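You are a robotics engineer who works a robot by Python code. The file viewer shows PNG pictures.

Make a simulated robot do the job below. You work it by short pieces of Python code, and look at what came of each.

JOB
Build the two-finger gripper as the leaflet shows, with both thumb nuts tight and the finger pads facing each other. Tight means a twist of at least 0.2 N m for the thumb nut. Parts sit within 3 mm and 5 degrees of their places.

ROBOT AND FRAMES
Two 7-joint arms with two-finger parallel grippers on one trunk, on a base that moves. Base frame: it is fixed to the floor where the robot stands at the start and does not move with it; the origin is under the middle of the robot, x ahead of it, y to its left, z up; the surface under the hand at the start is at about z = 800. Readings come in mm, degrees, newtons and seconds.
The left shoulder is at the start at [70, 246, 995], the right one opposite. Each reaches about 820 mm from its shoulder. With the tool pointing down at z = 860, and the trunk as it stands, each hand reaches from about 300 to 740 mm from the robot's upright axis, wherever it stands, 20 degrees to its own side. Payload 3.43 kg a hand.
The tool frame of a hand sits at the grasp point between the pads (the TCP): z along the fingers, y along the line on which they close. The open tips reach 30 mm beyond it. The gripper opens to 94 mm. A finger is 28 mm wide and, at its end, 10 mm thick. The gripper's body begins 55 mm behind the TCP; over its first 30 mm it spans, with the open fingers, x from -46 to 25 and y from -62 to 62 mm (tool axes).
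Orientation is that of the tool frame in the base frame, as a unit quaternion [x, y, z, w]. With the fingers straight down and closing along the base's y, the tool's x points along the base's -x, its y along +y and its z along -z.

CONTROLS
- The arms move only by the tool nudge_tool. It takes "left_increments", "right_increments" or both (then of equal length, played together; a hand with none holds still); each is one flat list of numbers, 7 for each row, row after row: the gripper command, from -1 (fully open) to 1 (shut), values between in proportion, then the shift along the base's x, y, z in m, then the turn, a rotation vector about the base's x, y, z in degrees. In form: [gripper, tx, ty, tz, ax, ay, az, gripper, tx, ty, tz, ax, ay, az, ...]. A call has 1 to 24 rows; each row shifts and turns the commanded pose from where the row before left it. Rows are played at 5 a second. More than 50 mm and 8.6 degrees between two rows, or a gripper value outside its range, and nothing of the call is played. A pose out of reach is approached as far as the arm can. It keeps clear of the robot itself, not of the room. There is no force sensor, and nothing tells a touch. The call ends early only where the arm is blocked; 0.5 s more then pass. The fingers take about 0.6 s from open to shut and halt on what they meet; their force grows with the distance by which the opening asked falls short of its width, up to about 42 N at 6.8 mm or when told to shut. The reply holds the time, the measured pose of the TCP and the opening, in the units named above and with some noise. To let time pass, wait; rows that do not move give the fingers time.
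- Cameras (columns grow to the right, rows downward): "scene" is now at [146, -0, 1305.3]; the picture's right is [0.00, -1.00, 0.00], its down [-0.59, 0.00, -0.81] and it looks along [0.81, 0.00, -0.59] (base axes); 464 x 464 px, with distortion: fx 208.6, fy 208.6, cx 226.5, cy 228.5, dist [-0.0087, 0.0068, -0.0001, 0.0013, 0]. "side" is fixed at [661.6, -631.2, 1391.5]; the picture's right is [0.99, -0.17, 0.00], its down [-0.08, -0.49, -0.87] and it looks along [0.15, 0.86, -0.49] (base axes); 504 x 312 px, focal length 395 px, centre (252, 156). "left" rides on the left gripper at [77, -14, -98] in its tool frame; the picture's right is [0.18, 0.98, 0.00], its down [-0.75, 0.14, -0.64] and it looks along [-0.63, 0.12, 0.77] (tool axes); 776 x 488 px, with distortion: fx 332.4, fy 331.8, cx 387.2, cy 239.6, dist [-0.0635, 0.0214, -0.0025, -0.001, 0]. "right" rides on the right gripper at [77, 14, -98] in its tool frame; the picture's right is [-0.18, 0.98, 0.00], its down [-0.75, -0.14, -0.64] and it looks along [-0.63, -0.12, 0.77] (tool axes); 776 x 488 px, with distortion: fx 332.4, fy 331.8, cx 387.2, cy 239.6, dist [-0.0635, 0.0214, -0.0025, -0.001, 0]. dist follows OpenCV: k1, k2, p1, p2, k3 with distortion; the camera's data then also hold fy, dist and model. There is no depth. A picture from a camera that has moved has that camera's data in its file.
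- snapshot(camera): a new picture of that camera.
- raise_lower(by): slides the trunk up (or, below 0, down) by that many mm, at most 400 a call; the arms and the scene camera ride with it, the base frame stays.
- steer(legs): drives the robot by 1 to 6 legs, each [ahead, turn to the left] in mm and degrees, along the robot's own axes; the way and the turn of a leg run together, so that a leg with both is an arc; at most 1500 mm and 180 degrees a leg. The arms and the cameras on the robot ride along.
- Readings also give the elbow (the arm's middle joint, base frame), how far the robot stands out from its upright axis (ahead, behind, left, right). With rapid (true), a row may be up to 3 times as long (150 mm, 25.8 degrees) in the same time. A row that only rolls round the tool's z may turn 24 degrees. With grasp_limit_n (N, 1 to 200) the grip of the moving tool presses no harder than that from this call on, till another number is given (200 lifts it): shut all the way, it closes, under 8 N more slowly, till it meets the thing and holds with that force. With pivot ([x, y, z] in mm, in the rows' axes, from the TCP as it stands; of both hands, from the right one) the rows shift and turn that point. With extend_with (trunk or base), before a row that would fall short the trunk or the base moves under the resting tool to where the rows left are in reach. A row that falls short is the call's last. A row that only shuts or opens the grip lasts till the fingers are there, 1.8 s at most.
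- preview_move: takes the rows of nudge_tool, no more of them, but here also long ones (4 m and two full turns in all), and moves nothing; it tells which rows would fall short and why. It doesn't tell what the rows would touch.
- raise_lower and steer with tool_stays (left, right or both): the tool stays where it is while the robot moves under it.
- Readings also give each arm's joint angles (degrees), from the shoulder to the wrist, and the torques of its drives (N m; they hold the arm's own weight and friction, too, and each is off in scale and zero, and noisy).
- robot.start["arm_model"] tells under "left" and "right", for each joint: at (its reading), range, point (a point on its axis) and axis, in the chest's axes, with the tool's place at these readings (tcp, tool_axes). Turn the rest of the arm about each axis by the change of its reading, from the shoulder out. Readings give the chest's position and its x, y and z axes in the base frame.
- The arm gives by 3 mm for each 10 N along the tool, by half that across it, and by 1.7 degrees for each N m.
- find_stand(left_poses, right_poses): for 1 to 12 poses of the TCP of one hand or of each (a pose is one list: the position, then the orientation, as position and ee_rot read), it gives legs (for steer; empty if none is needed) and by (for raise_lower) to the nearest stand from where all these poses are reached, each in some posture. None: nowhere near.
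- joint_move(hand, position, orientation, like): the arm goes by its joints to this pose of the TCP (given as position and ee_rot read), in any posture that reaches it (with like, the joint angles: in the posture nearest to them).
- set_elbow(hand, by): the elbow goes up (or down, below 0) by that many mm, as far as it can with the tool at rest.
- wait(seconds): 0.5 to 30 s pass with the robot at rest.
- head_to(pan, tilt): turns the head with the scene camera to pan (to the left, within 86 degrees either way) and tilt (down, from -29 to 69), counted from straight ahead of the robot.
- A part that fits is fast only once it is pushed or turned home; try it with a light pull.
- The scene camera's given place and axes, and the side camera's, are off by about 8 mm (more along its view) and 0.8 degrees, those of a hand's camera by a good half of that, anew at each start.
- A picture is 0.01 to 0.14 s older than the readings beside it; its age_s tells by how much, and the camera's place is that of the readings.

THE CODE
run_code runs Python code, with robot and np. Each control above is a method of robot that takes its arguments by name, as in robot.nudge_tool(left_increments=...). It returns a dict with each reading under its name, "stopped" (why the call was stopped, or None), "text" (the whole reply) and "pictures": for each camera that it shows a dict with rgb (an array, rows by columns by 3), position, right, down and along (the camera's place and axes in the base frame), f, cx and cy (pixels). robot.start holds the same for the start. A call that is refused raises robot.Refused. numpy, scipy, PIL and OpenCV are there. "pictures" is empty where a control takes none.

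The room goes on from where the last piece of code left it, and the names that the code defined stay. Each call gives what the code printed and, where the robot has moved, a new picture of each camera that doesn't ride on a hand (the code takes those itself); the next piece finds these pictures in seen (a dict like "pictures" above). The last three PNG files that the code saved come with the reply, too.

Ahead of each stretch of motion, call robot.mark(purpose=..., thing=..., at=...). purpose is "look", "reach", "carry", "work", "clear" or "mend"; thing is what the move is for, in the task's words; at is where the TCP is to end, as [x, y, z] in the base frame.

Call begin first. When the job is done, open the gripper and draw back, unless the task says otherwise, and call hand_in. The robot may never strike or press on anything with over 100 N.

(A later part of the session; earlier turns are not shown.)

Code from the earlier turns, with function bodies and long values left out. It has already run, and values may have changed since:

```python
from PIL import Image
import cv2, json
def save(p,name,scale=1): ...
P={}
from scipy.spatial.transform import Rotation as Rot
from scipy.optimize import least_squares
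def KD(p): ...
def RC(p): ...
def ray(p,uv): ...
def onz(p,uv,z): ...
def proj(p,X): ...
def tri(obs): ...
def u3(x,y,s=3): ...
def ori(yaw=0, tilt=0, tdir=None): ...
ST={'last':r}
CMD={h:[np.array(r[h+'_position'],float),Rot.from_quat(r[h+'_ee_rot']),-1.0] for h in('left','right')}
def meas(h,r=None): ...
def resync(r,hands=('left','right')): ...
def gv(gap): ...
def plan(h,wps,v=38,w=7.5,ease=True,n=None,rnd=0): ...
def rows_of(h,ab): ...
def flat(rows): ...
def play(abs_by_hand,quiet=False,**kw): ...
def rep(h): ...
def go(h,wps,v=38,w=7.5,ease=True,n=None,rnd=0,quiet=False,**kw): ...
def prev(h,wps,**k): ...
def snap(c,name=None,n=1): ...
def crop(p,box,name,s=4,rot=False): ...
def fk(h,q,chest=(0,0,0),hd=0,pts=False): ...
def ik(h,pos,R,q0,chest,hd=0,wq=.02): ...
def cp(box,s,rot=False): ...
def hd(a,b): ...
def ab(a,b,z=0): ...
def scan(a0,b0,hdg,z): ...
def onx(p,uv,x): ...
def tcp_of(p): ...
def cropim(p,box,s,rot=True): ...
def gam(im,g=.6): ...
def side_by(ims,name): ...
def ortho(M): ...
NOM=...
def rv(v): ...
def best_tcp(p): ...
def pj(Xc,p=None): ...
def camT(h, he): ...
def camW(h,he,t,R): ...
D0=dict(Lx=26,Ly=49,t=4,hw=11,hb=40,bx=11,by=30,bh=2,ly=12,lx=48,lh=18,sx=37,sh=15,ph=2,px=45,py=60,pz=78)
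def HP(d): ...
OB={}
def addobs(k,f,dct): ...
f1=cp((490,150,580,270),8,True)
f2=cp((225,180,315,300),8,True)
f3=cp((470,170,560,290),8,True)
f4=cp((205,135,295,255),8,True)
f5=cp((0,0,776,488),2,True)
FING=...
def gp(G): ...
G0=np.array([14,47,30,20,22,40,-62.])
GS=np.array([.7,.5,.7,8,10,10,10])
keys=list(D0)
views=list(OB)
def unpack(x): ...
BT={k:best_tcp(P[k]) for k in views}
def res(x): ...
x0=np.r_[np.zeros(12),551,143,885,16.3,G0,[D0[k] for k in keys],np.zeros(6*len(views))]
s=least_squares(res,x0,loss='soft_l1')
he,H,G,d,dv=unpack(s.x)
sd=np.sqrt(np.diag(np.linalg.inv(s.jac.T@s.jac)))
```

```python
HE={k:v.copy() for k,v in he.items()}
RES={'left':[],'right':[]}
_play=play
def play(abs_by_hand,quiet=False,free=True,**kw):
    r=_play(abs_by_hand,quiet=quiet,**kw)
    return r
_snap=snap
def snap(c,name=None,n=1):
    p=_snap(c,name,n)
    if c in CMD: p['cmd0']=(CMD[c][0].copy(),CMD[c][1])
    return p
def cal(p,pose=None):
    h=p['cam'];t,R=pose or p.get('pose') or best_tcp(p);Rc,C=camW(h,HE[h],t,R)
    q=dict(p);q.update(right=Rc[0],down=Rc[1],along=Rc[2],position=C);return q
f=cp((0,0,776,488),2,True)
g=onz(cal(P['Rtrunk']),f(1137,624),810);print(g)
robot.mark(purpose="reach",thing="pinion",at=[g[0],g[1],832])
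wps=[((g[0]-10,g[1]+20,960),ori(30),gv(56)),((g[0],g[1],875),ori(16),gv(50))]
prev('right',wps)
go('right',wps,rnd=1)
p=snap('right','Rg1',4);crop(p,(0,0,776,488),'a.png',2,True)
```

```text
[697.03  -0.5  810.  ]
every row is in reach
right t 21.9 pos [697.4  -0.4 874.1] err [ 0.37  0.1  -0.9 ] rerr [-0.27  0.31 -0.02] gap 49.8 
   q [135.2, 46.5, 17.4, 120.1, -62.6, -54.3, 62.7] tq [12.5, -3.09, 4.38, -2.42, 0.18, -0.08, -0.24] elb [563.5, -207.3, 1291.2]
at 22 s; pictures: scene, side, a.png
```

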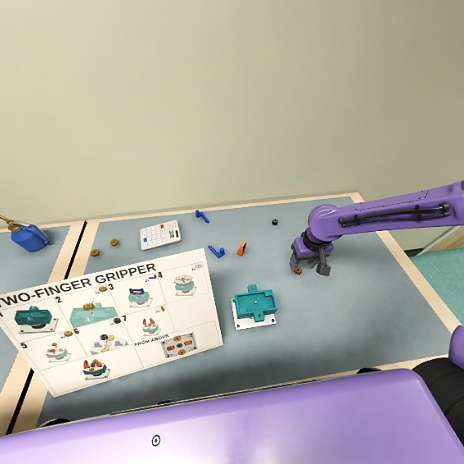

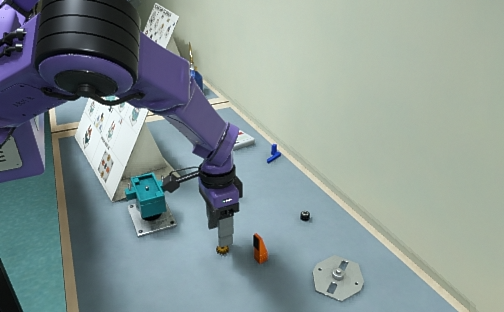

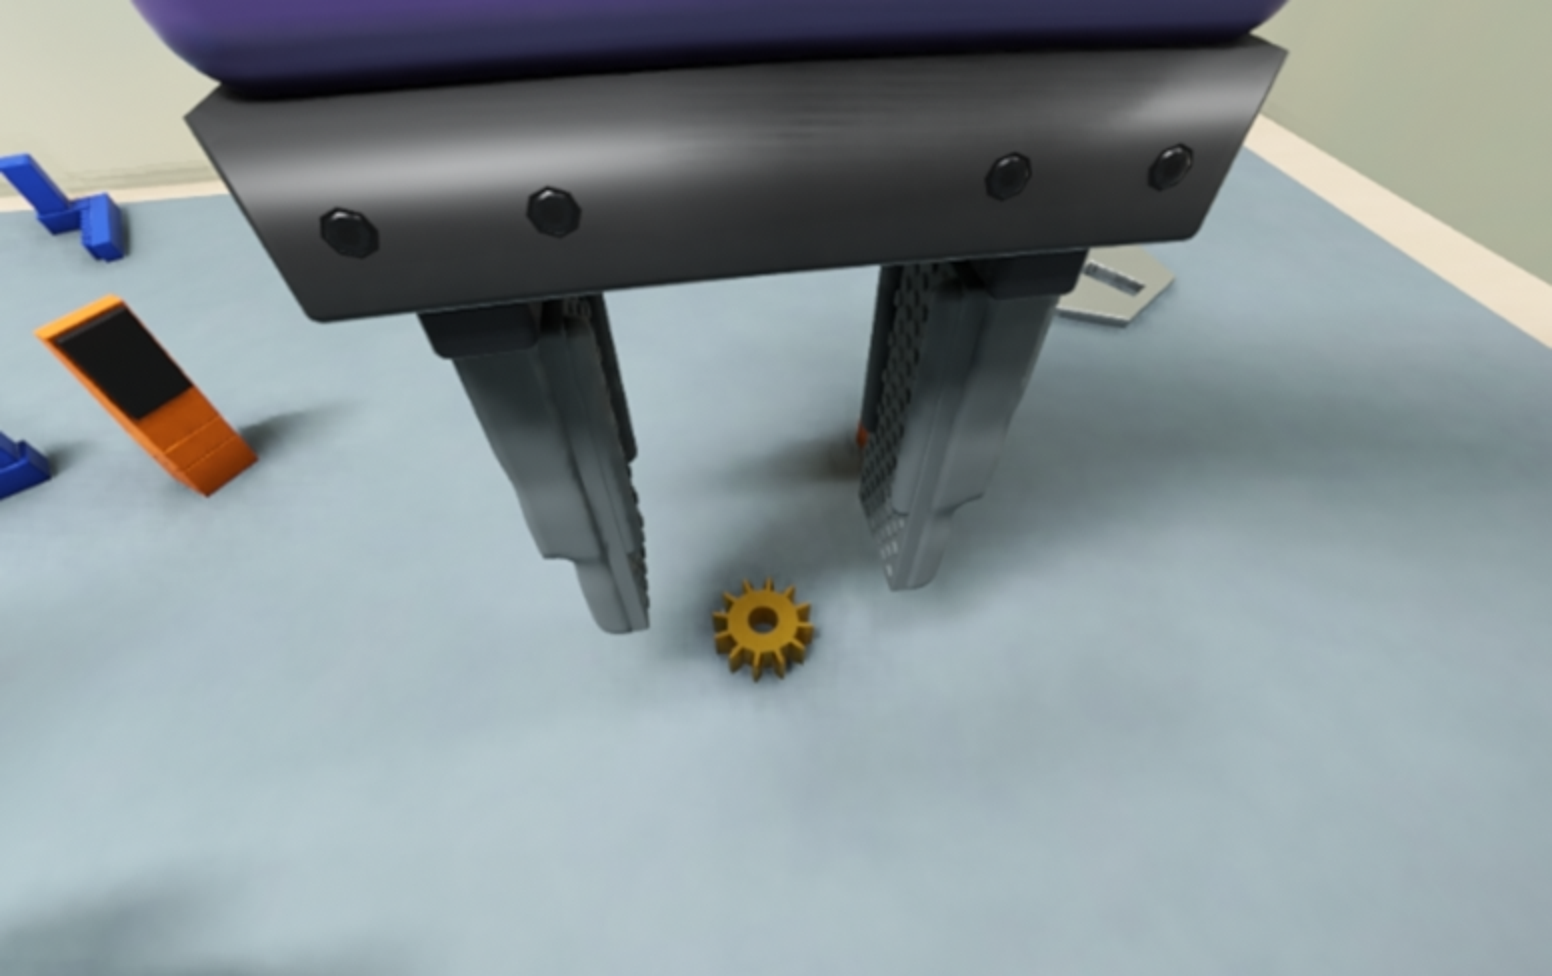

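```python
p=P['Rg1'];crop(p,(360,140,430,210),'a.png',14,True)
side_by([cropim(p,(635,230,765,350),7),cropim(p,(700,345,776,420),7)],'b.png')
side_by([cropim(P['R1'],(270,65,340,180),8),cropim(P['R1'],(180,155,240,220),8)],'c.png')
```

```text
at 22 s; pictures: a.png, b.png, c.png
```

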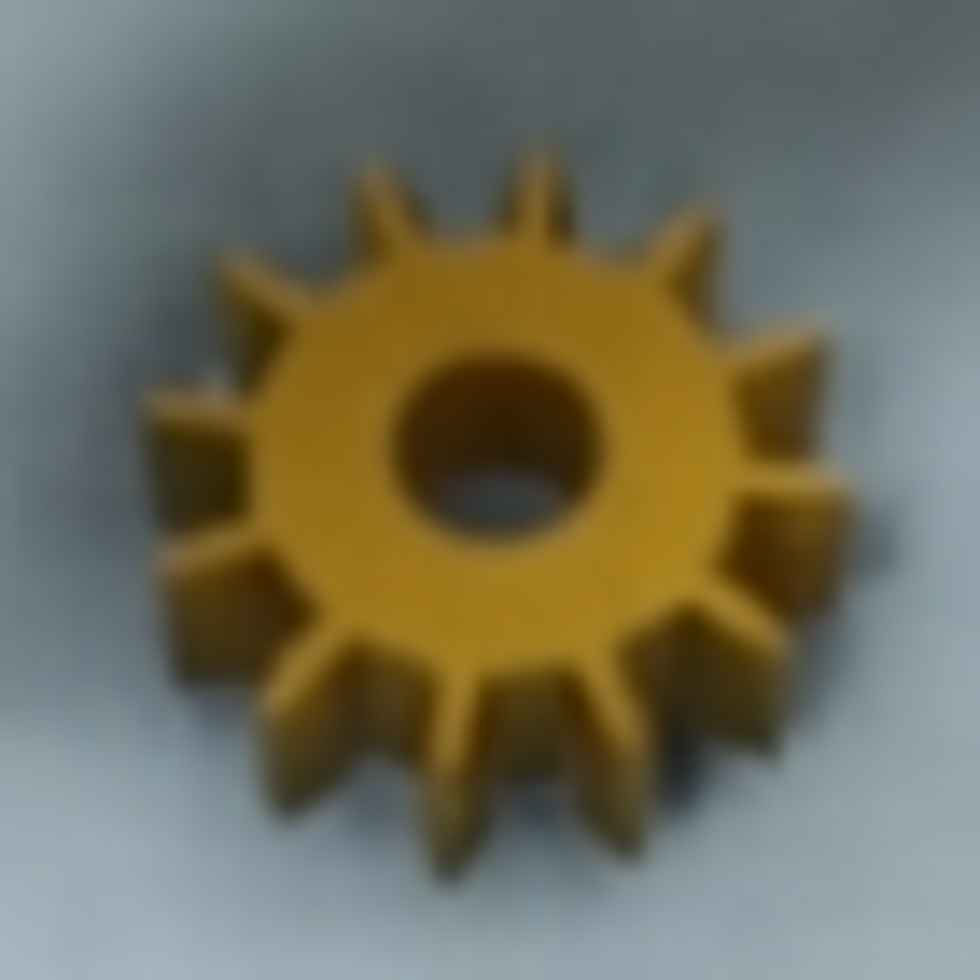

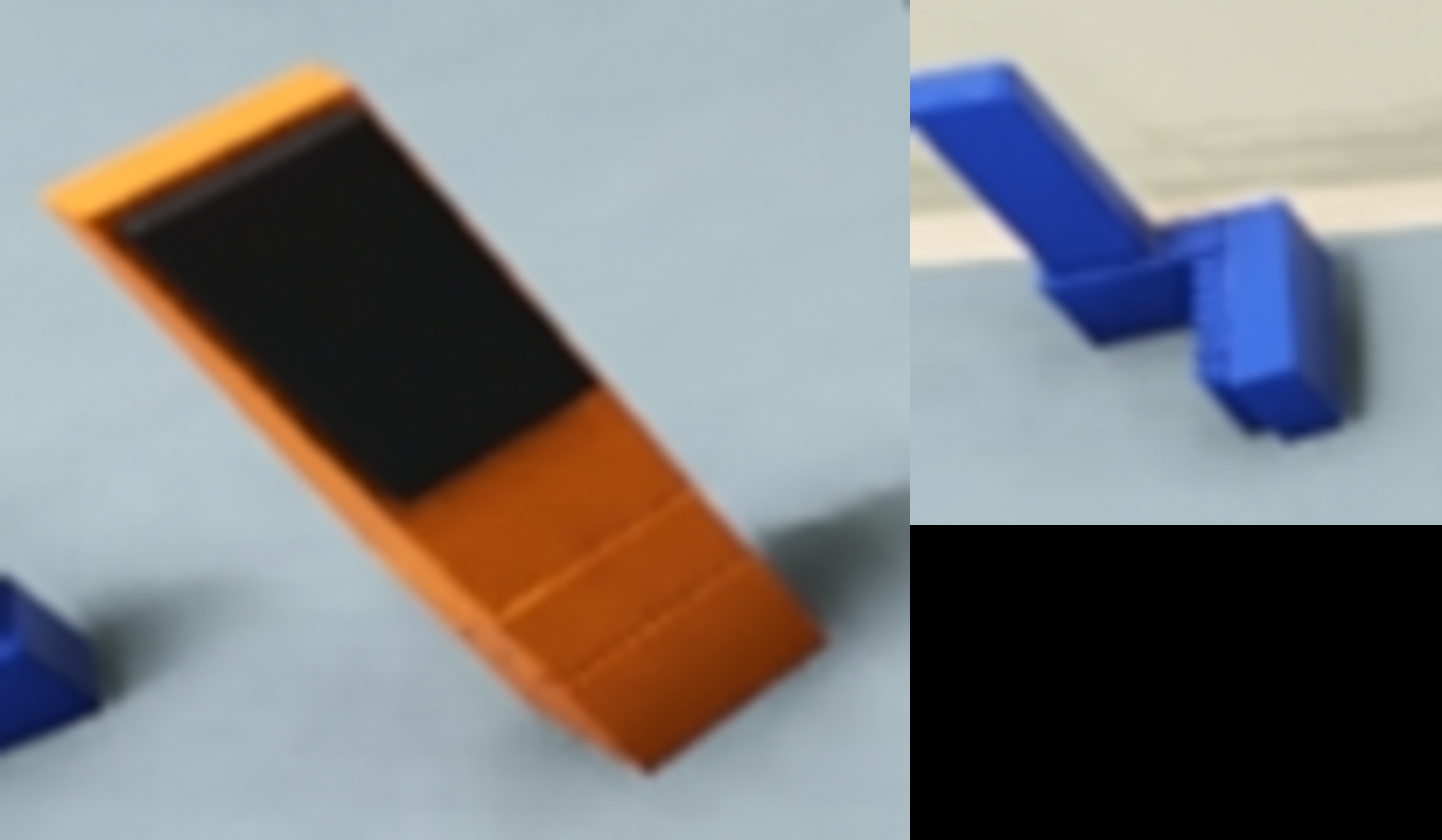

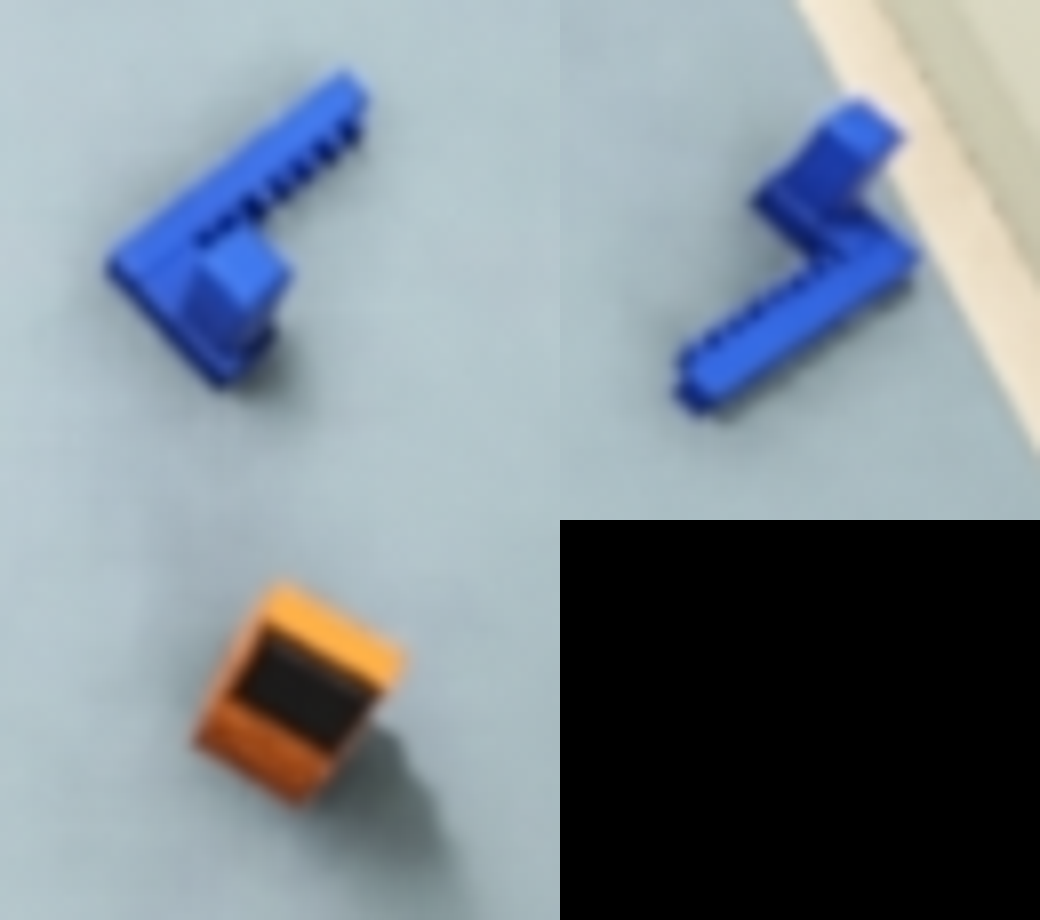

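```python
FP={}
def addp(k,f,dct): FP.setdefault(k,{}).update({n:f(*uv) for n,uv in dct.items()})
addp('Rg1',cp((635,230,765,350),7,True),dict(T_f1A=(650,773),T_f1B=(828,638),T_r1=(100,708)))
addp('R1',cp((270,65,340,180),8,True),dict(T_f1A=(193,742),T_f1B=(300,807),T_r1=(222,388)))
addp('L0',cp((340,220,490,340),8,True),dict(T_f1A=(968,808),T_f1B=(1026,738),T_r1=(616,748)))
addp('R0',cp((470,235,776,350),5,True),dict(T_f1A=(648,422),T_f1B=(690,378),T_r1=(443,440)))
addp('Rg1',cp((360,140,430,210),14,True),dict(gear=(497,452)))
addp('Rtrunk',cp((0,0,776,488),2,True),dict(gear=(1137,624)))
def bundle(verbose=True):
    global HE,H,G,DIM,ZT,PT
    views=list(dict.fromkeys(list(OB)+list(FP)));pn=list(dict.fromkeys(n for k in FP for n in FP[k]))
    BT={k:best_tcp(P[k]) for k in views}
    X0=np.array([tri([(cal(P[k],BT[k]),FP[k][n]) for k in FP if n in FP[k]])[0] for n in pn])
    nk=len(keys);nv=len(views)
    def unp(x):
        return {'right':x[:6],'left':x[6:12]},x[12:16],x[16:23],dict(zip(keys,x[23:23+nk])),x[23+nk:23+nk+6*nv].reshape(-1,6),dict(zip(pn,x[23+nk+6*nv:-1].reshape(-1,3))),x[-1]
    def res(x):
        he,H,G,d,dv,pt,zt=unp(x);o=HP(d);r_=[];Z=rv([0,0,H[3]])
        for k,e in zip(views,dv):
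            h=P[k]['cam'];t,R=BT[k];Rc,C=camW(h,he[h],t+e[:3],rv(e[3:])@R)
            X=np.array([Z@o[n]+H[:3] for n in OB.get(k,{})]+[pt[n] for n in FP.get(k,{})])
            U=np.array(list(OB.get(k,{}).values())+list(FP.get(k,{}).values()))
            r_+=[((pj((X-C)@Rc.T)-U)/.4).ravel(),e[:3]/.7,e[3:]/.1]
        for h in he:
            Rc,C=camT(h,he[h]);r_+=[((pj((gp(G)-C)@Rc.T)-FING[h])/.5).ravel(),he[h][:3]/3,he[h][3:]/.35]
        r_+=[(G-G0)/GS,np.array([pt[n][2]-zt for n in pn if n[:2]=='T_'])/.2]
        return np.concatenate(r_)
    x0=np.r_[HE['right'],HE['left'],H,G,[DIM[k] for k in keys],np.zeros(6*nv),X0.ravel(),801]
    s=least_squares(res,x0,loss='soft_l1');HE,H,G,DIM,dv,PT,ZT=unp(s.x)
    for k,e in zip(views,dv): P[k]['pose']=(BT[k][0]+e[:3],rv(e[3:])@BT[k][1])
    sd=np.sqrt(np.diag(np.linalg.inv(s.jac.T@s.jac)))
    if verbose: print(HE,H,G,{k:round(float(v),1) for k,v in DIM.items()},dict(zip(views,dv)),PT,ZT,sd[:23],sd[-1],np.std(s.fun),sep='\n')
DIM=d;bundle()
p=cal(P['Rg1']);f=cp((360,140,430,210),14,True);c=PT['gear']
tips=np.array([onz(p,f(*uv),c[2]) for uv in [(375,160),(543,148),(708,205),(825,328),(853,490),(790,648),(633,755),(445,780),(266,718),(160,572),(143,403),(220,260)]])
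print(tips.mean(0),np.linalg.norm(tips-tips.mean(0),axis=1),np.degrees(np.arctan2(*(tips-tips.mean(0))[:,1::-1].T))%30)
print('hole',hd(onz(p,f(390,450),c[2]),onz(p,f(605,450),c[2])),'root',hd(onz(p,f(247,470),c[2]),onz(p,f(745,440),c[2])))
print('tcp',P['Rg1']['pose'][0],CMD['right'][0])
```

```text
{'right': array([ 6.24, -2.17,  4.85,  0.19,  0.12, -0.4 ]), 'left': array([ 3.15, -2.28, -0.81, -0.3 , -0.1 , -0.01])}
[545.29 140.96 887.39  16.17]
[ 13.34  47.84  29.91  23.75  21.66  39.41 -64.03]
{'Lx': 26.7, 'Ly': 51.8, 't': 4.7, 'hw': 9.1, 'hb': 43.0, 'bx': 11.2, 'by': 29.6, 'bh': 0.6, 'ly': 11.5, 'lx': 47.6, 'lh': 17.2, 'sx': 37.0, 'sh': 18.3, 'ph': 0.5, 'px': 44.2, 'py': 59.5, 'pz': 81.2}
{'L0': array([-0.32, -0.26, -0.37,  0.  , -0.02, -0.01]), 'R0': array([ 0.54,  0.14,  0.19, -0.01,  0.06, -0.04]), 'R1': array([ 0.85, -0.04,  0.24,  0.04, -0.03,  0.04]), 'Rtrunk': array([-0.14,  0.04,  0.18,  0.02,  0.  ,  0.02]), 'Rg1': array([-0.86,  0.11, -0.28,  0.02,  0.02, -0.01])}
{'T_f1A': array([729.93, 191.86, 799.2 ]), 'T_f1B': array([748.09, 184.57, 799.25]), 'T_r1': array([732.2 , 253.93, 799.23]), 'gear': array([698.23,  -0.38, 810.15])}
799.2261235227598
[0.81 0.23 1.15 0.06 0.11 0.09 0.8  0.33 1.2  0.08 0.13 0.11 0.75 0.64 1.51 0.11 0.18 0.41 0.69 0.71 0.29 0.52 1.06]
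1.8922472309370637
0.8068301553505661
[698.46  -0.37 810.15] [13.74 13.51 13.53 13.64 13.52 13.63 13.49 13.61 13.84 13.51 13.62 13.61] [27.   28.71 28.7  28.51 28.46 28.61 27.87 28.58 29.17 28.69 27.94 28.79]
hole (-83.9, 8.1) root (-80.1, 18.8)
tcp [695.69  -0.65 873.63] [697.03  -0.5  875.  ]
at 22 s; pictures: none, as the robot has not moved
```

```python
def rel(h,p,target): return CMD[h][0]+np.array(target,float)-(p['pose'][0] if 'pose' in p else best_tcp(p)[0])
tg=rel('right',P['Rg1'],(698.3,-0.4,832.5))
robot.mark(purpose="reach",thing="pinion",at=[float(x) for x in tg])
go('right',[(tg+[0,0,15],ori(13.5),gv(40)),(tg,None,gv(38))],v=14)
p=snap('right','Rg2',3)
go('right',[(None,None,1)],n=1)
p2=snap('right','Rg3',4)
side_by([cropim(p,(300,140,480,290),4),cropim(p2,(300,140,480,290),4)],'a.png')
```

```text
right t 23.6 pos [699.3  -0.3 833.6] err [-0.34 -0.05 -0.27] rerr [-0.34 -0.04  0.17] gap 37.9 
   q [127.1, 44.0, 18.3, 116.7, -68.3, -48.3, 66.1] tq [12.73, -2.63, 4.15, -2.15, 0.13, -0.02, -0.23] elb [585.3, -193.7, 1269.0]
right t 24.2 pos [699.4  -0.3 833.5] err [-0.24 -0.05 -0.37] rerr [-0.34 -0.04  0.17] gap 0.1 
   q [127.1, 44.0, 18.3, 116.6, -68.3, -48.3, 66.1] tq [12.42, -3.14, 4.1, -2.08, 0.1, 0.01, -0.2] elb [585.3, -193.7, 1269.0]
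at 24 s; pictures: scene, side, a.png
```

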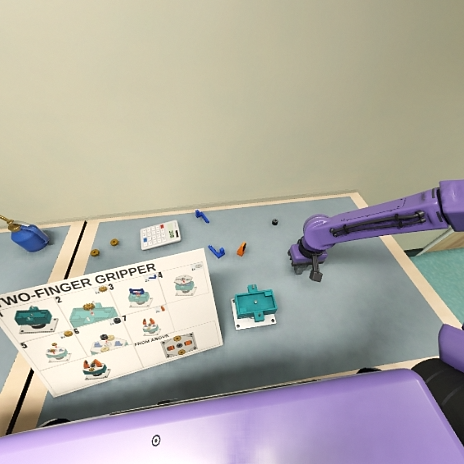

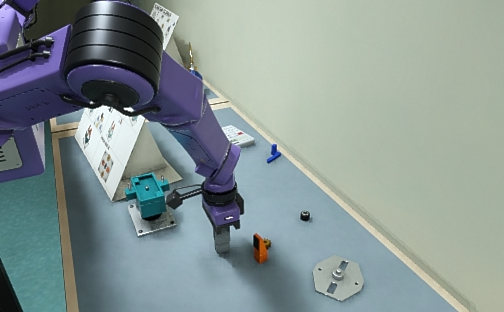

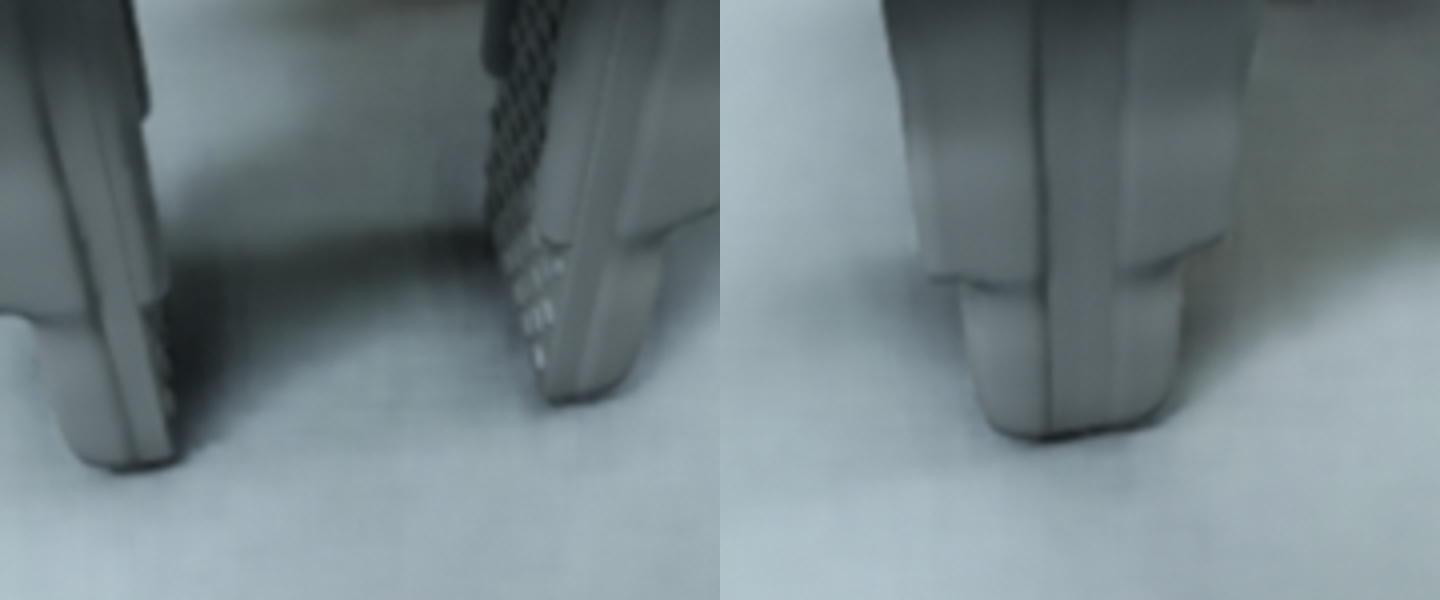

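```python
crop(P['Rg2'],(0,0,776,488),'a.png',2,True)
crop(P['Rg3'],(0,0,776,488),'b.png',2,True)
q=snap('side','SD2',6);s_=snap('scene','S5',6)
side_by([cropim(q,(195,200,305,290),7,False),cropim(s_,(260,200,350,290),7,False)],'c.png')
print(ST['last']['text'])
```

```text
clock: 24.2
left_position: [491.3, 669.4, 1221.7]
left_ee_rot: [-0.25, 0.933, 0.067, 0.249]
left_finger_gap: 94.1
left_joint angles: [168.6, 92.1, 54.9, 122.6, -39.1, -135.6, 93.5]
left_joint torques: [8.42, -10.56, 5.69, -3.94, -0.38, 0.01, 0.23]
left_elbow: [160.8, 703.1, 1173.9]
right_position: [699.4, -0.3, 833.5]
right_ee_rot: [-0.119, 0.993, -0.003, 0.0]
right_finger_gap: 0.1
right_joint angles: [127.1, 44.0, 18.3, 116.6, -68.3, -48.3, 66.1]
right_joint torques: [12.42, -3.14, 4.1, -2.08, 0.1, 0.01, -0.2]
right_elbow: [585.3, -193.7, 1269.0]
right joints allow a turn about the tool's z of: [210.0, -240.0]
trunk travel left (down, up): [-745.0, 95.0]
robot x, y, heading: [215.2, 163.4, 15.7]
stands out: [479.0, 272.0, 603.0, 520.0]
chest position: [218.0, 162.1, 1164.9]
chest axes: [[0.9634, 0.268, -0.0001], [-0.268, 0.9634, 0.0], [0.0001, 0.0001, 1.0]]
head pan, tilt: [-8.0, 51.9]
at 24 s; pictures: a.png, b.png, c.png
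```

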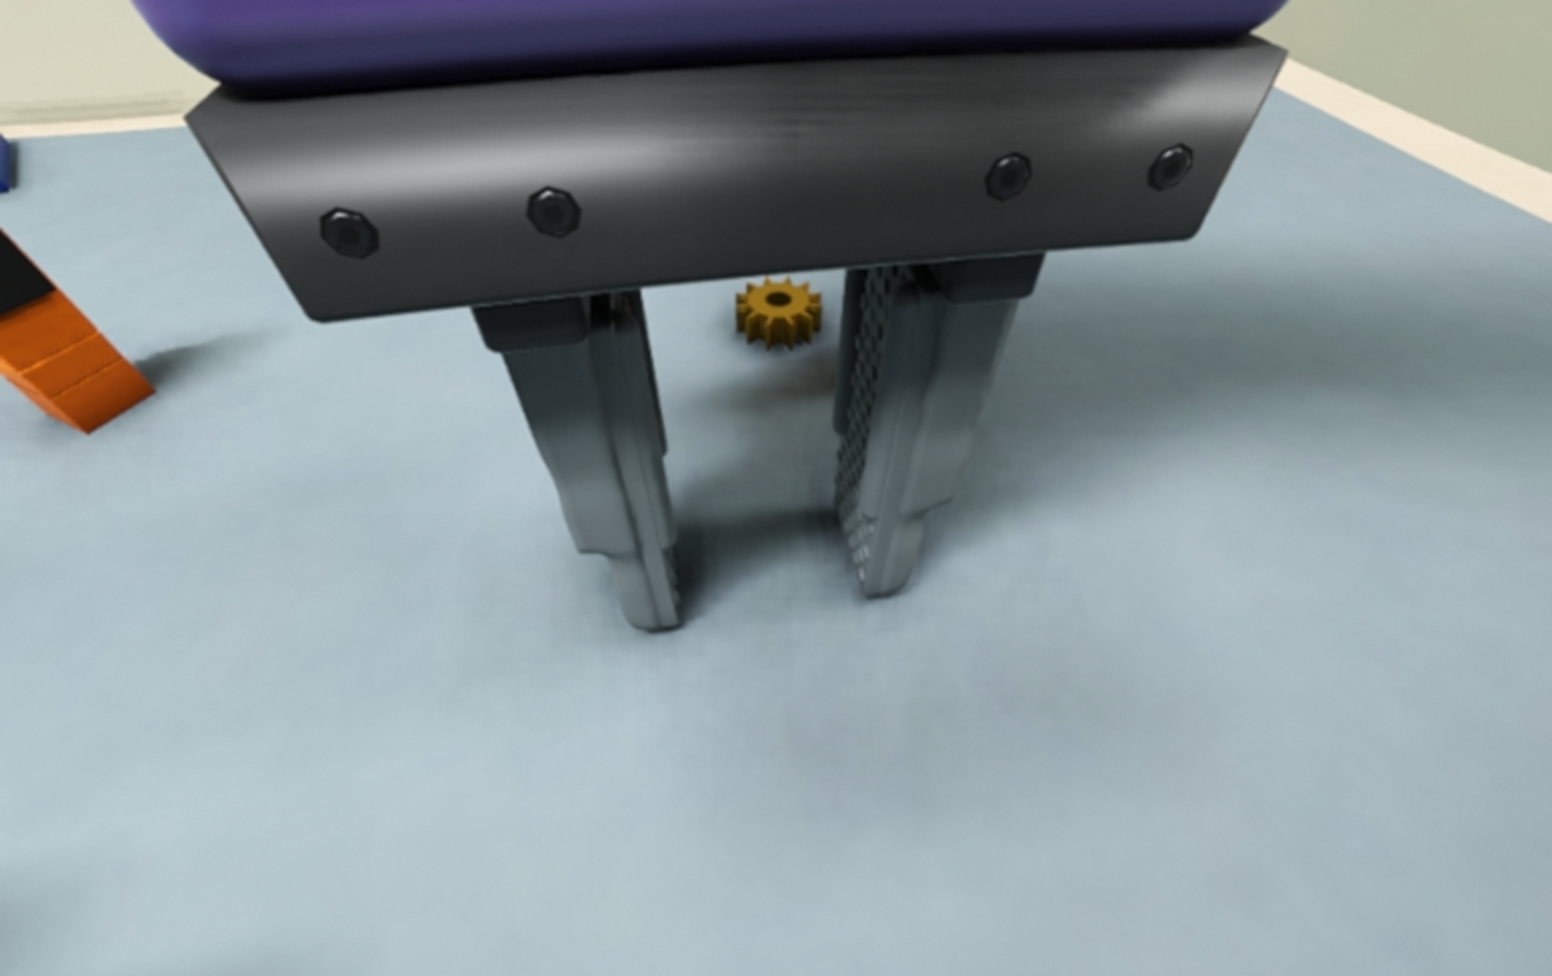

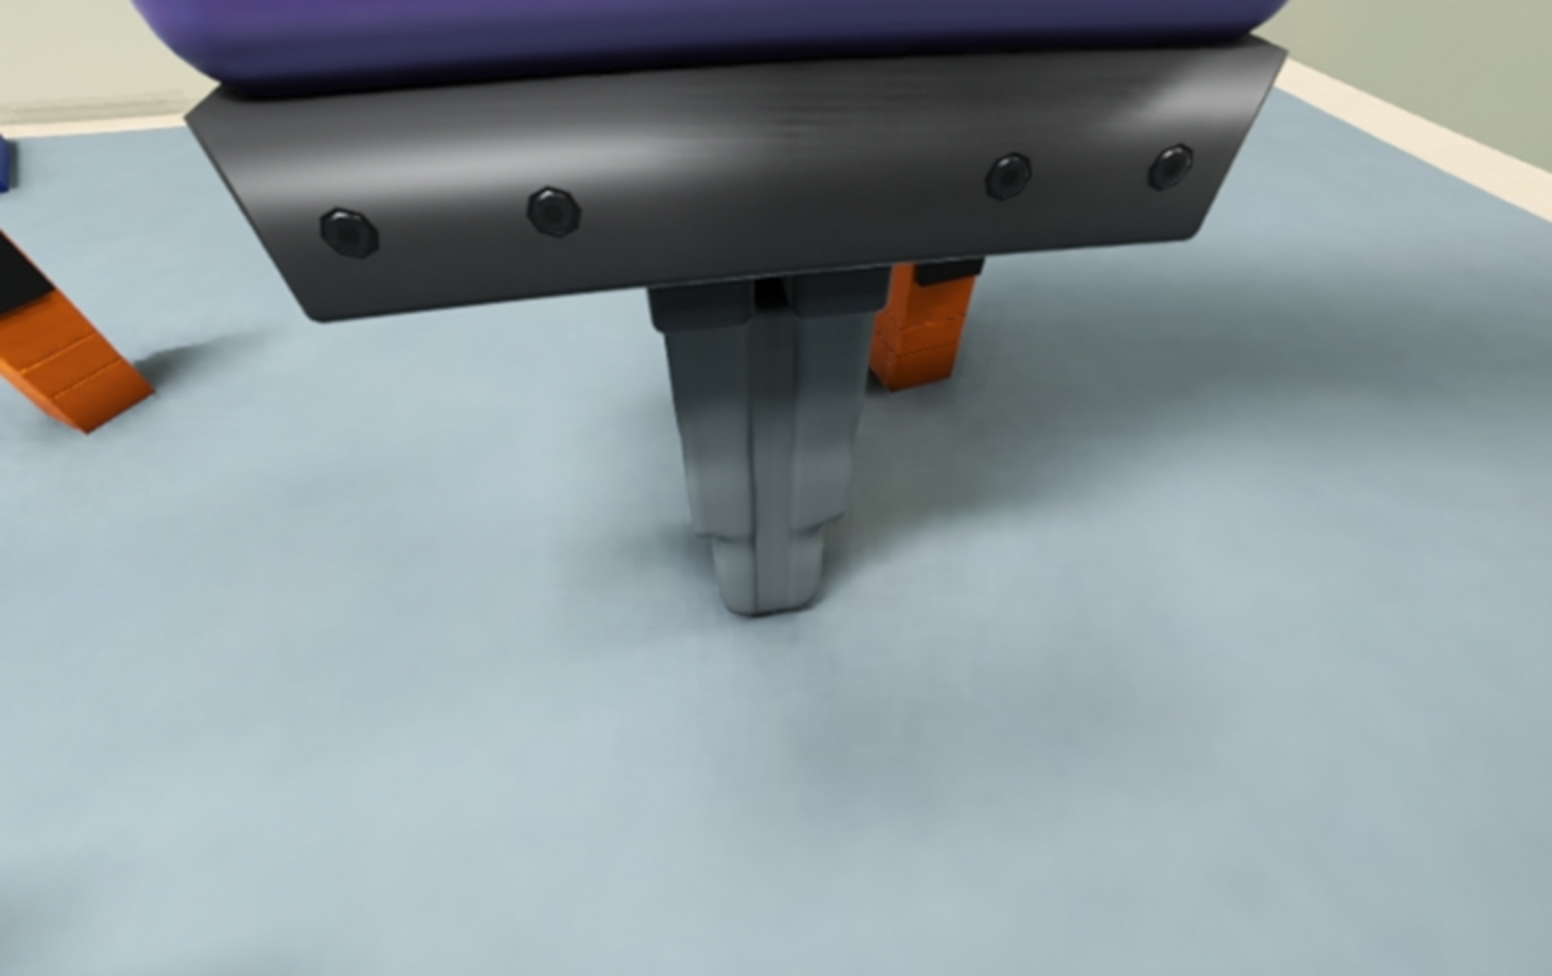

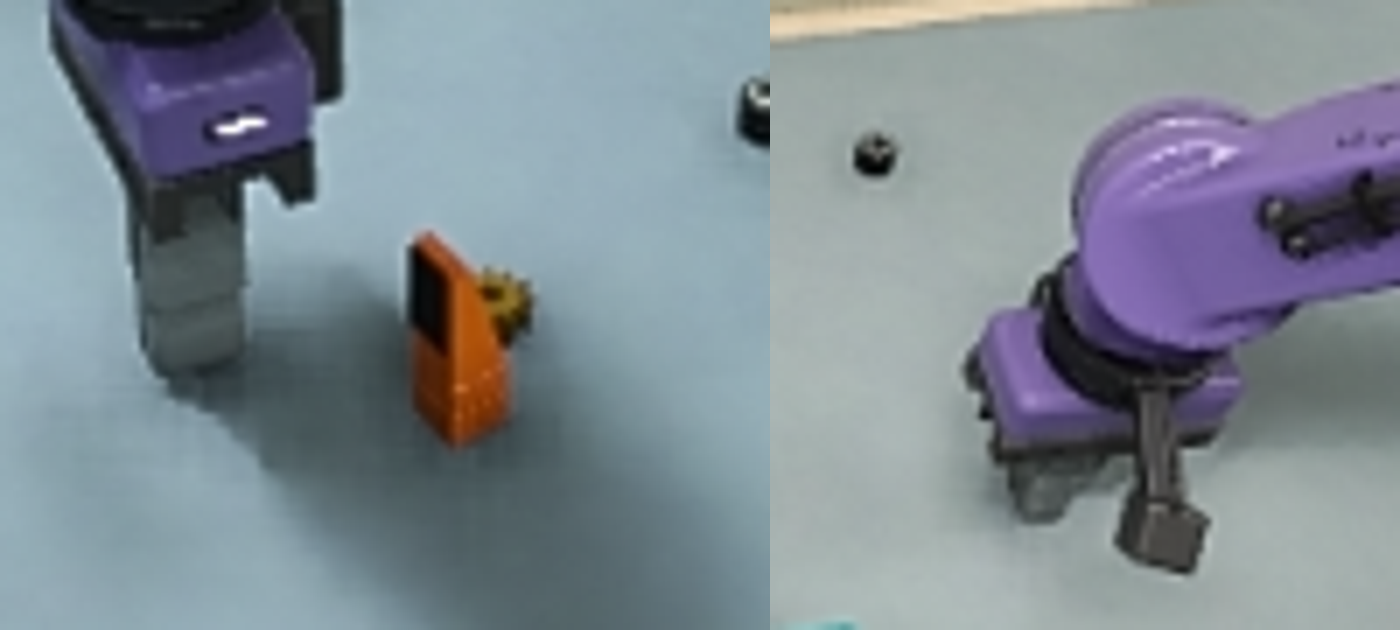

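```python
f=cp((0,0,776,488),2,True)
p=cal(P['Rg2']);g=onz(p,f(778,298.5),810.1);print(g,p['position'],best_tcp(P['Rg2'])[0])
p3=cal(P['Rg3'])
A=onz(p3,f(891,391),800);B=onz(p3,f(949,376),800);print(A,B,hd(A,B))
print(onz(p3,f(87,433),800),onz(p3,f(154,392),800))
crop(P['Rg2'],(357,305,417,360),'a.png',14,True)
```

```text
[790.04   1.99 810.1 ] [614.23  -7.13 926.54] [698.15   0.24 834.01]
[761.18 -32.39 800.  ] [769.29 -49.93 800.  ] (-65.2, 19.3)
[729.89 192.53 800.  ] [747.58 185.03 800.  ]
at 24 s; pictures: a.png
```

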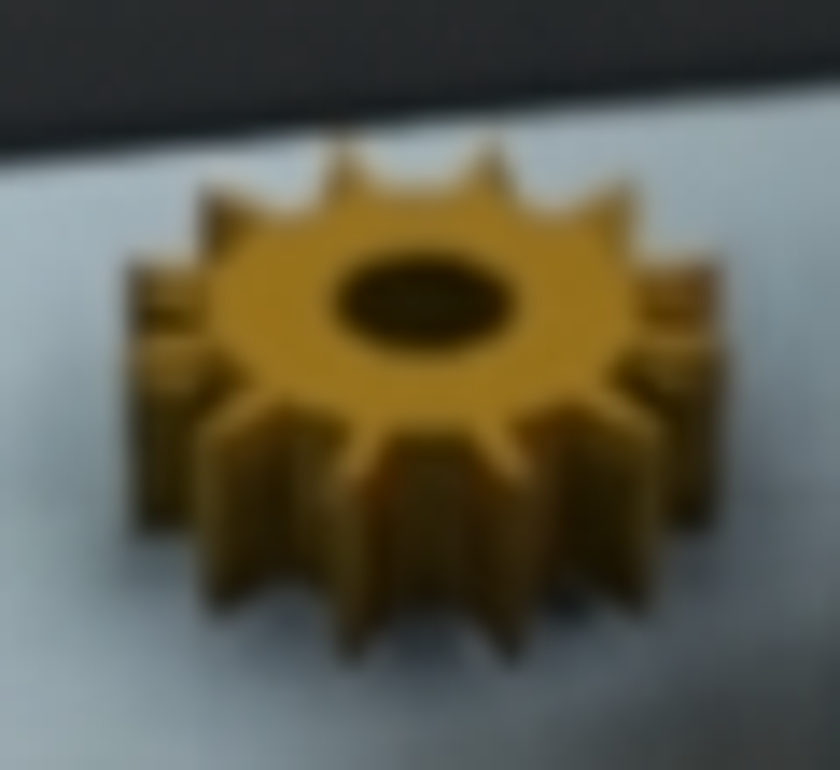

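```python
robot.mark(purpose="mend",thing="pinion",at=[790,2,832])
off=CMD['right'][0]-best_tcp(P['Rg2'])[0];print(off)
wps=[((715,5,880),ori(25),gv(25)),((765,12,905),ori(52),gv(46)),((791,2,865),ori(63),gv(46))]
go('right',wps,v=30,rnd=1)
p=snap('right','Rg4',4);crop(p,(0,0,776,488),'a.png',2,True)
crop(p,(345,135,425,215),'b.png',12,True)
```

```text
[ 1.48 -0.49 -0.15]
right t 26.4 pos [791.4   2.  864.6] err [ 0.4  0.  -0.4] rerr [-0.14 -0.22  0.09] gap 46.2 
   q [117.6, 47.2, 34.1, 97.7, -56.0, -63.8, 5.7] tq [14.39, -2.73, 5.2, -3.05, -0.02, 0.06, -0.15] elb [593.5, -196.5, 1242.4]
at 26 s; pictures: scene, side, a.png, b.png
```

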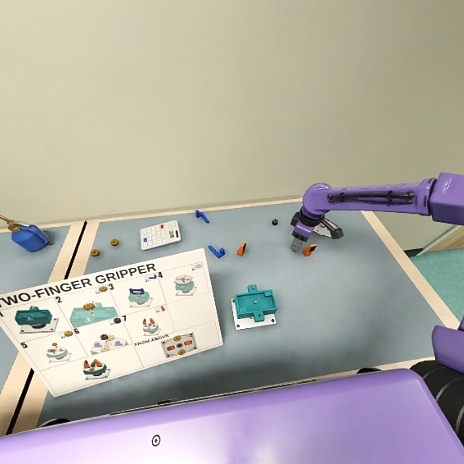

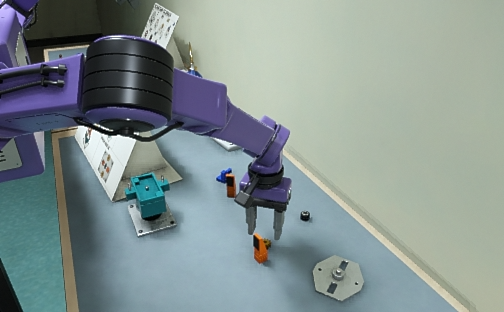

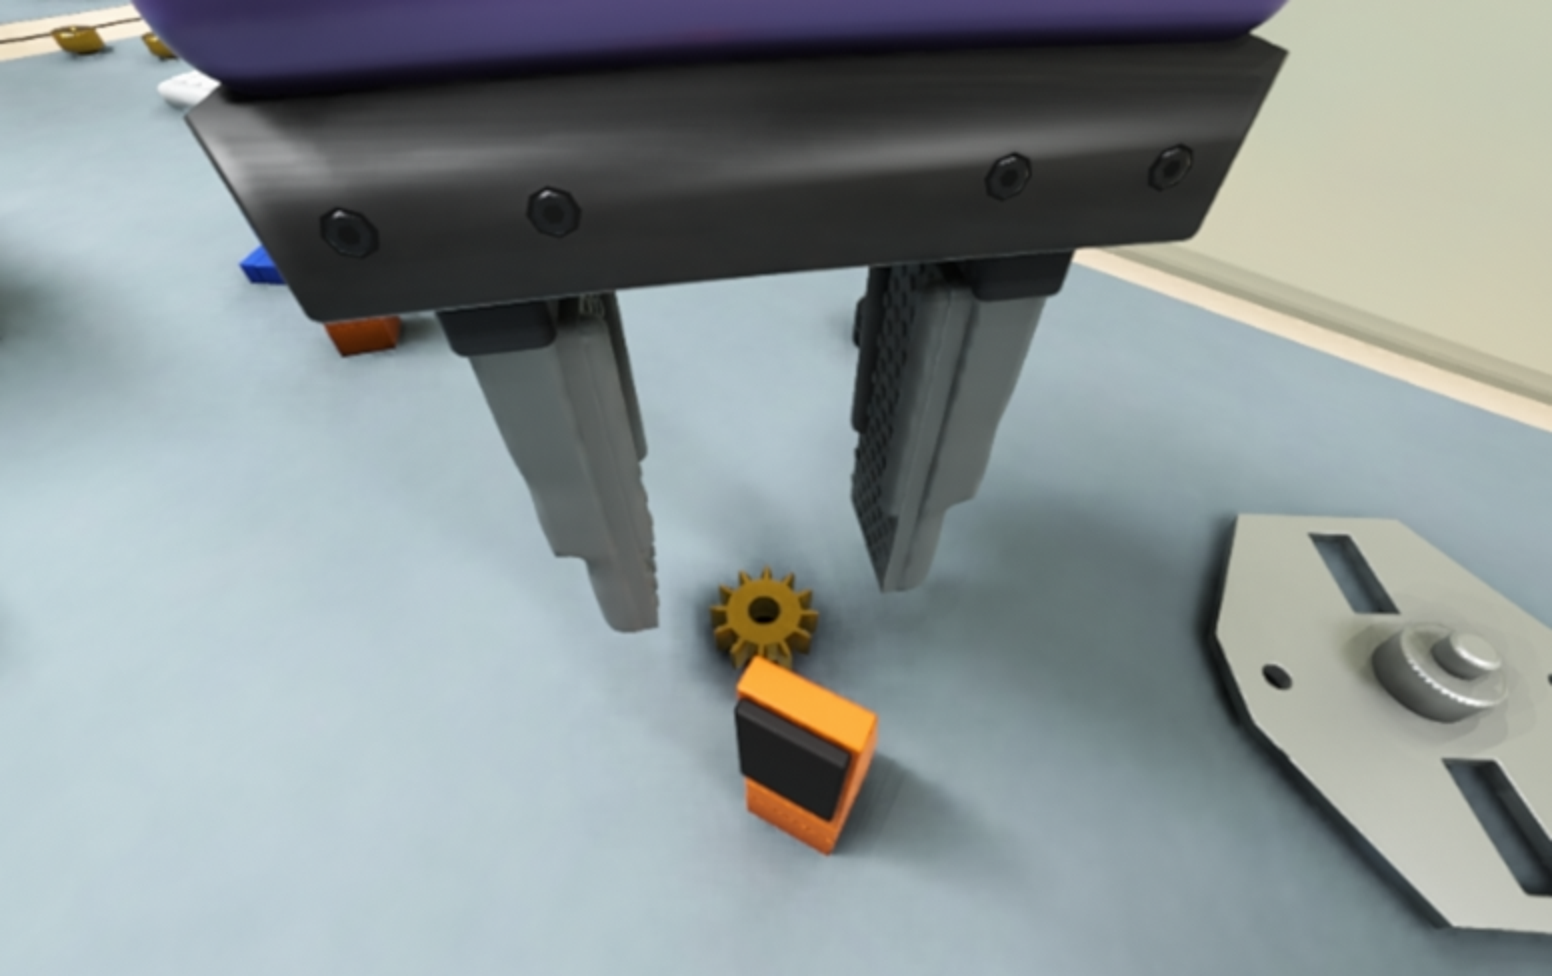

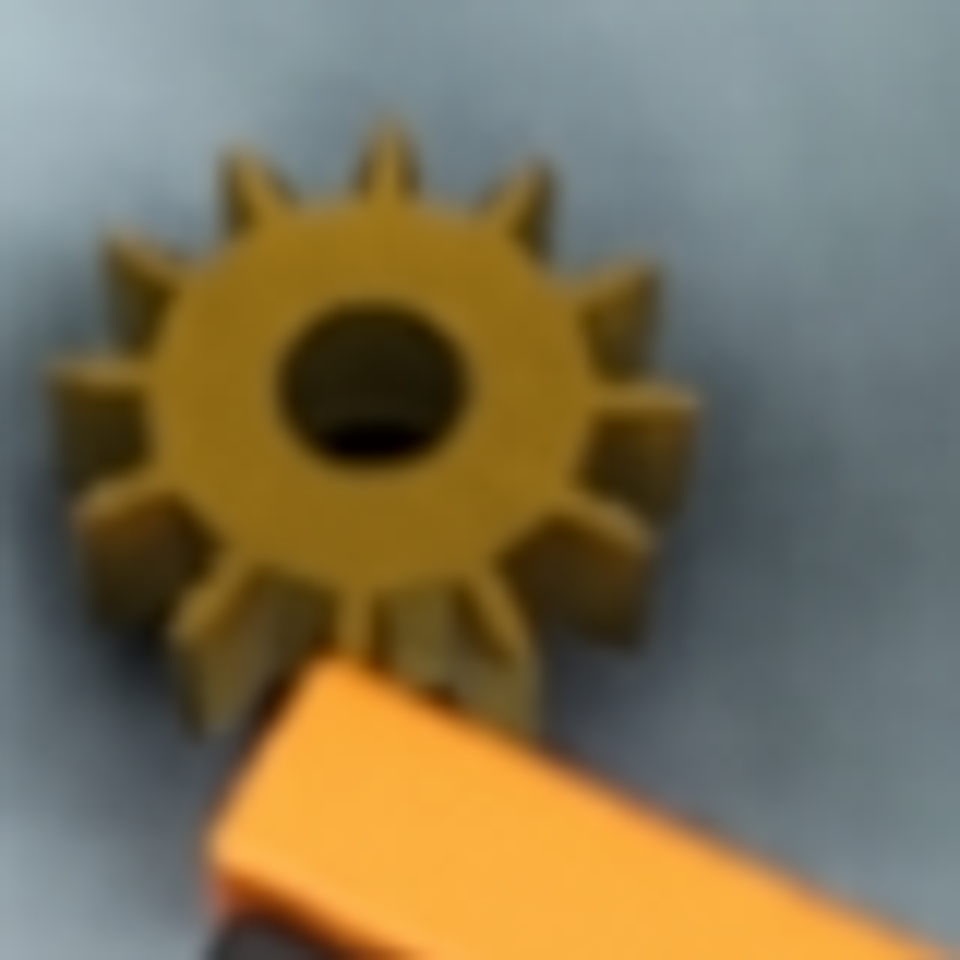

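```python
f=cp((0,0,776,488),2,True)
addp('Rg4',cp((345,135,425,215),12,True),dict(gear2=(373,387)))
addp('Rg2',cp((357,305,417,360),14,True),dict(gear2=(425,302)))
addp('Rg2',f,dict(T_f1A=(87,433.5),T_f1B=(154.5,392),T_f2A=(891,391),T_f2B=(949,376)))
addp('Rg4',f,dict(T_f2A=(748,808),T_f2B=(831,854),T_f1A=(343,356),T_f1B=(397,346)))
bundle()
p=cal(P['Rg4']);f=cp((345,135,425,215),12,True);c=PT['gear2']
tips=np.array([onz(p,f(*uv),c[2]) for uv in [(393,112),(543,160),(658,265),(702,405),(652,545),(172,638),(74,517),(47,372),(107,237),(237,147)]])
print(np.linalg.norm(tips-c,axis=1),np.degrees(np.arctan2(*(tips-c)[:,1::-1].T))%30)
print(P['Rg4']['pose'][0],CMD['right'][0])
```

```text
{'right': array([ 6.44, -2.18,  4.78,  0.19,  0.08, -0.42]), 'left': array([ 3.33, -2.33, -0.9 , -0.3 , -0.14, -0.02])}
[545.32 141.13 887.84  16.19]
[ 13.36  47.9   29.92  23.83  21.69  39.48 -64.11]
{'Lx': 26.7, 'Ly': 51.8, 't': 4.7, 'hw': 9.1, 'hb': 42.9, 'bx': 11.2, 'by': 29.6, 'bh': 0.6, 'ly': 11.5, 'lx': 47.6, 'lh': 17.2, 'sx': 37.0, 'sh': 18.3, 'ph': 0.5, 'px': 44.2, 'py': 59.5, 'pz': 81.1}
{'L0': array([-0.28, -0.12, -0.19,  0.  , -0.02, -0.  ]), 'R0': array([ 0.71,  0.2 ,  0.21,  0.01,  0.05, -0.04]), 'R1': array([ 0.89,  0.06,  0.39,  0.04, -0.03,  0.04]), 'Rtrunk': array([-0.04,  0.06,  0.21,  0.03, -0.01,  0.01]), 'Rg1': array([-0.75,  0.39,  0.06,  0.05,  0.01, -0.01]), 'Rg4': array([-1.  , -0.44, -0.56, -0.02,  0.01,  0.06]), 'Rg2': array([ 0.38, -0.17, -0.19, -0.02, -0.01, -0.03])}
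{'T_f1A': array([729.74, 191.99, 800.08]), 'T_f1B': array([748.09, 184.88, 800.02]), 'T_r1': array([732.04, 254.08, 800.07]), 'gear': array([698.43,  -0.03, 810.35]), 'gear2': array([790.54,   1.72, 809.92]), 'T_f2A': array([761.15, -32.29, 800.17]), 'T_f2B': array([769.85, -50.4 , 799.98])}
800.0631641613577
[0.72 0.22 1.09 0.06 0.1  0.09 0.71 0.32 1.13 0.08 0.12 0.11 0.66 0.58 1.29 0.11 0.17 0.37 0.69 0.68 0.28 0.51 1.01]
1.4316222233280083
0.7849157466709676
[13.92 13.56 13.61 13.83 13.63 14.06 13.69 13.77 13.71 13.48] [19.99 20.29 19.41 19.69 20.45 18.5  19.8  20.31 20.61 19.95]
[789.71   1.33 864.4 ] [791.   2. 865.]
at 26 s; pictures: none, as the robot has not moved
```

```python
tg=rel('right',P['Rg4'],(790.5,1.7,832.3))
robot.mark(purpose="reach",thing="pinion",at=[790.5,1.7,832.3])
go('right',[(tg,ori(65),None)],v=10)
p=snap('right','Rg5',3)
def colmask(p,kind):
    a=cv2.cvtColor(p['rgb'],cv2.COLOR_RGB2HSV)
    if kind=='brass': return (a[...,0]>15)&(a[...,0]<30)&(a[...,1]>130)&(a[...,2]>60)
    if kind=='blue': return (a[...,0]>105)&(a[...,0]<125)&(a[...,1]>150)
    if kind=='orange': return (a[...,0]>3)&(a[...,0]<20)&(a[...,1]>150)
m=colmask(p,'brass')[170:250,340:430];print(m.sum())
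if m.sum()>800:
    go('right',[(None,None,1)],n=1)
p2=snap('right','Rg6',4)
side_by([cropim(p,(300,140,480,290),4),cropim(p2,(300,140,480,290),4)],'a.png')
```

```text
right t 27.9 pos [791.4   2.1 832.8] err [-0.39 -0.27 -0.1 ] rerr [-0.13 -0.22  0.09] gap 46.2 
   q [112.8, 45.2, 34.1, 95.0, -58.0, -59.6, 2.6] tq [15.31, -2.15, 5.16, -2.97, 0.07, 0.06, -0.24] elb [603.1, -185.9, 1227.5]
3181
right t 28.6 pos [791.6   2.2 832.9] err [-0.19 -0.17  0.  ] rerr [-0.13 -0.22  0.09] gap 25.7 
   q [112.8, 45.2, 34.1, 95.0, -57.9, -59.6, 2.6] tq [15.47, -2.06, 5.15, -2.79, 0.09, 0.01, -0.19] elb [603.1, -185.9, 1227.5]
at 29 s; pictures: scene, side, a.png
```

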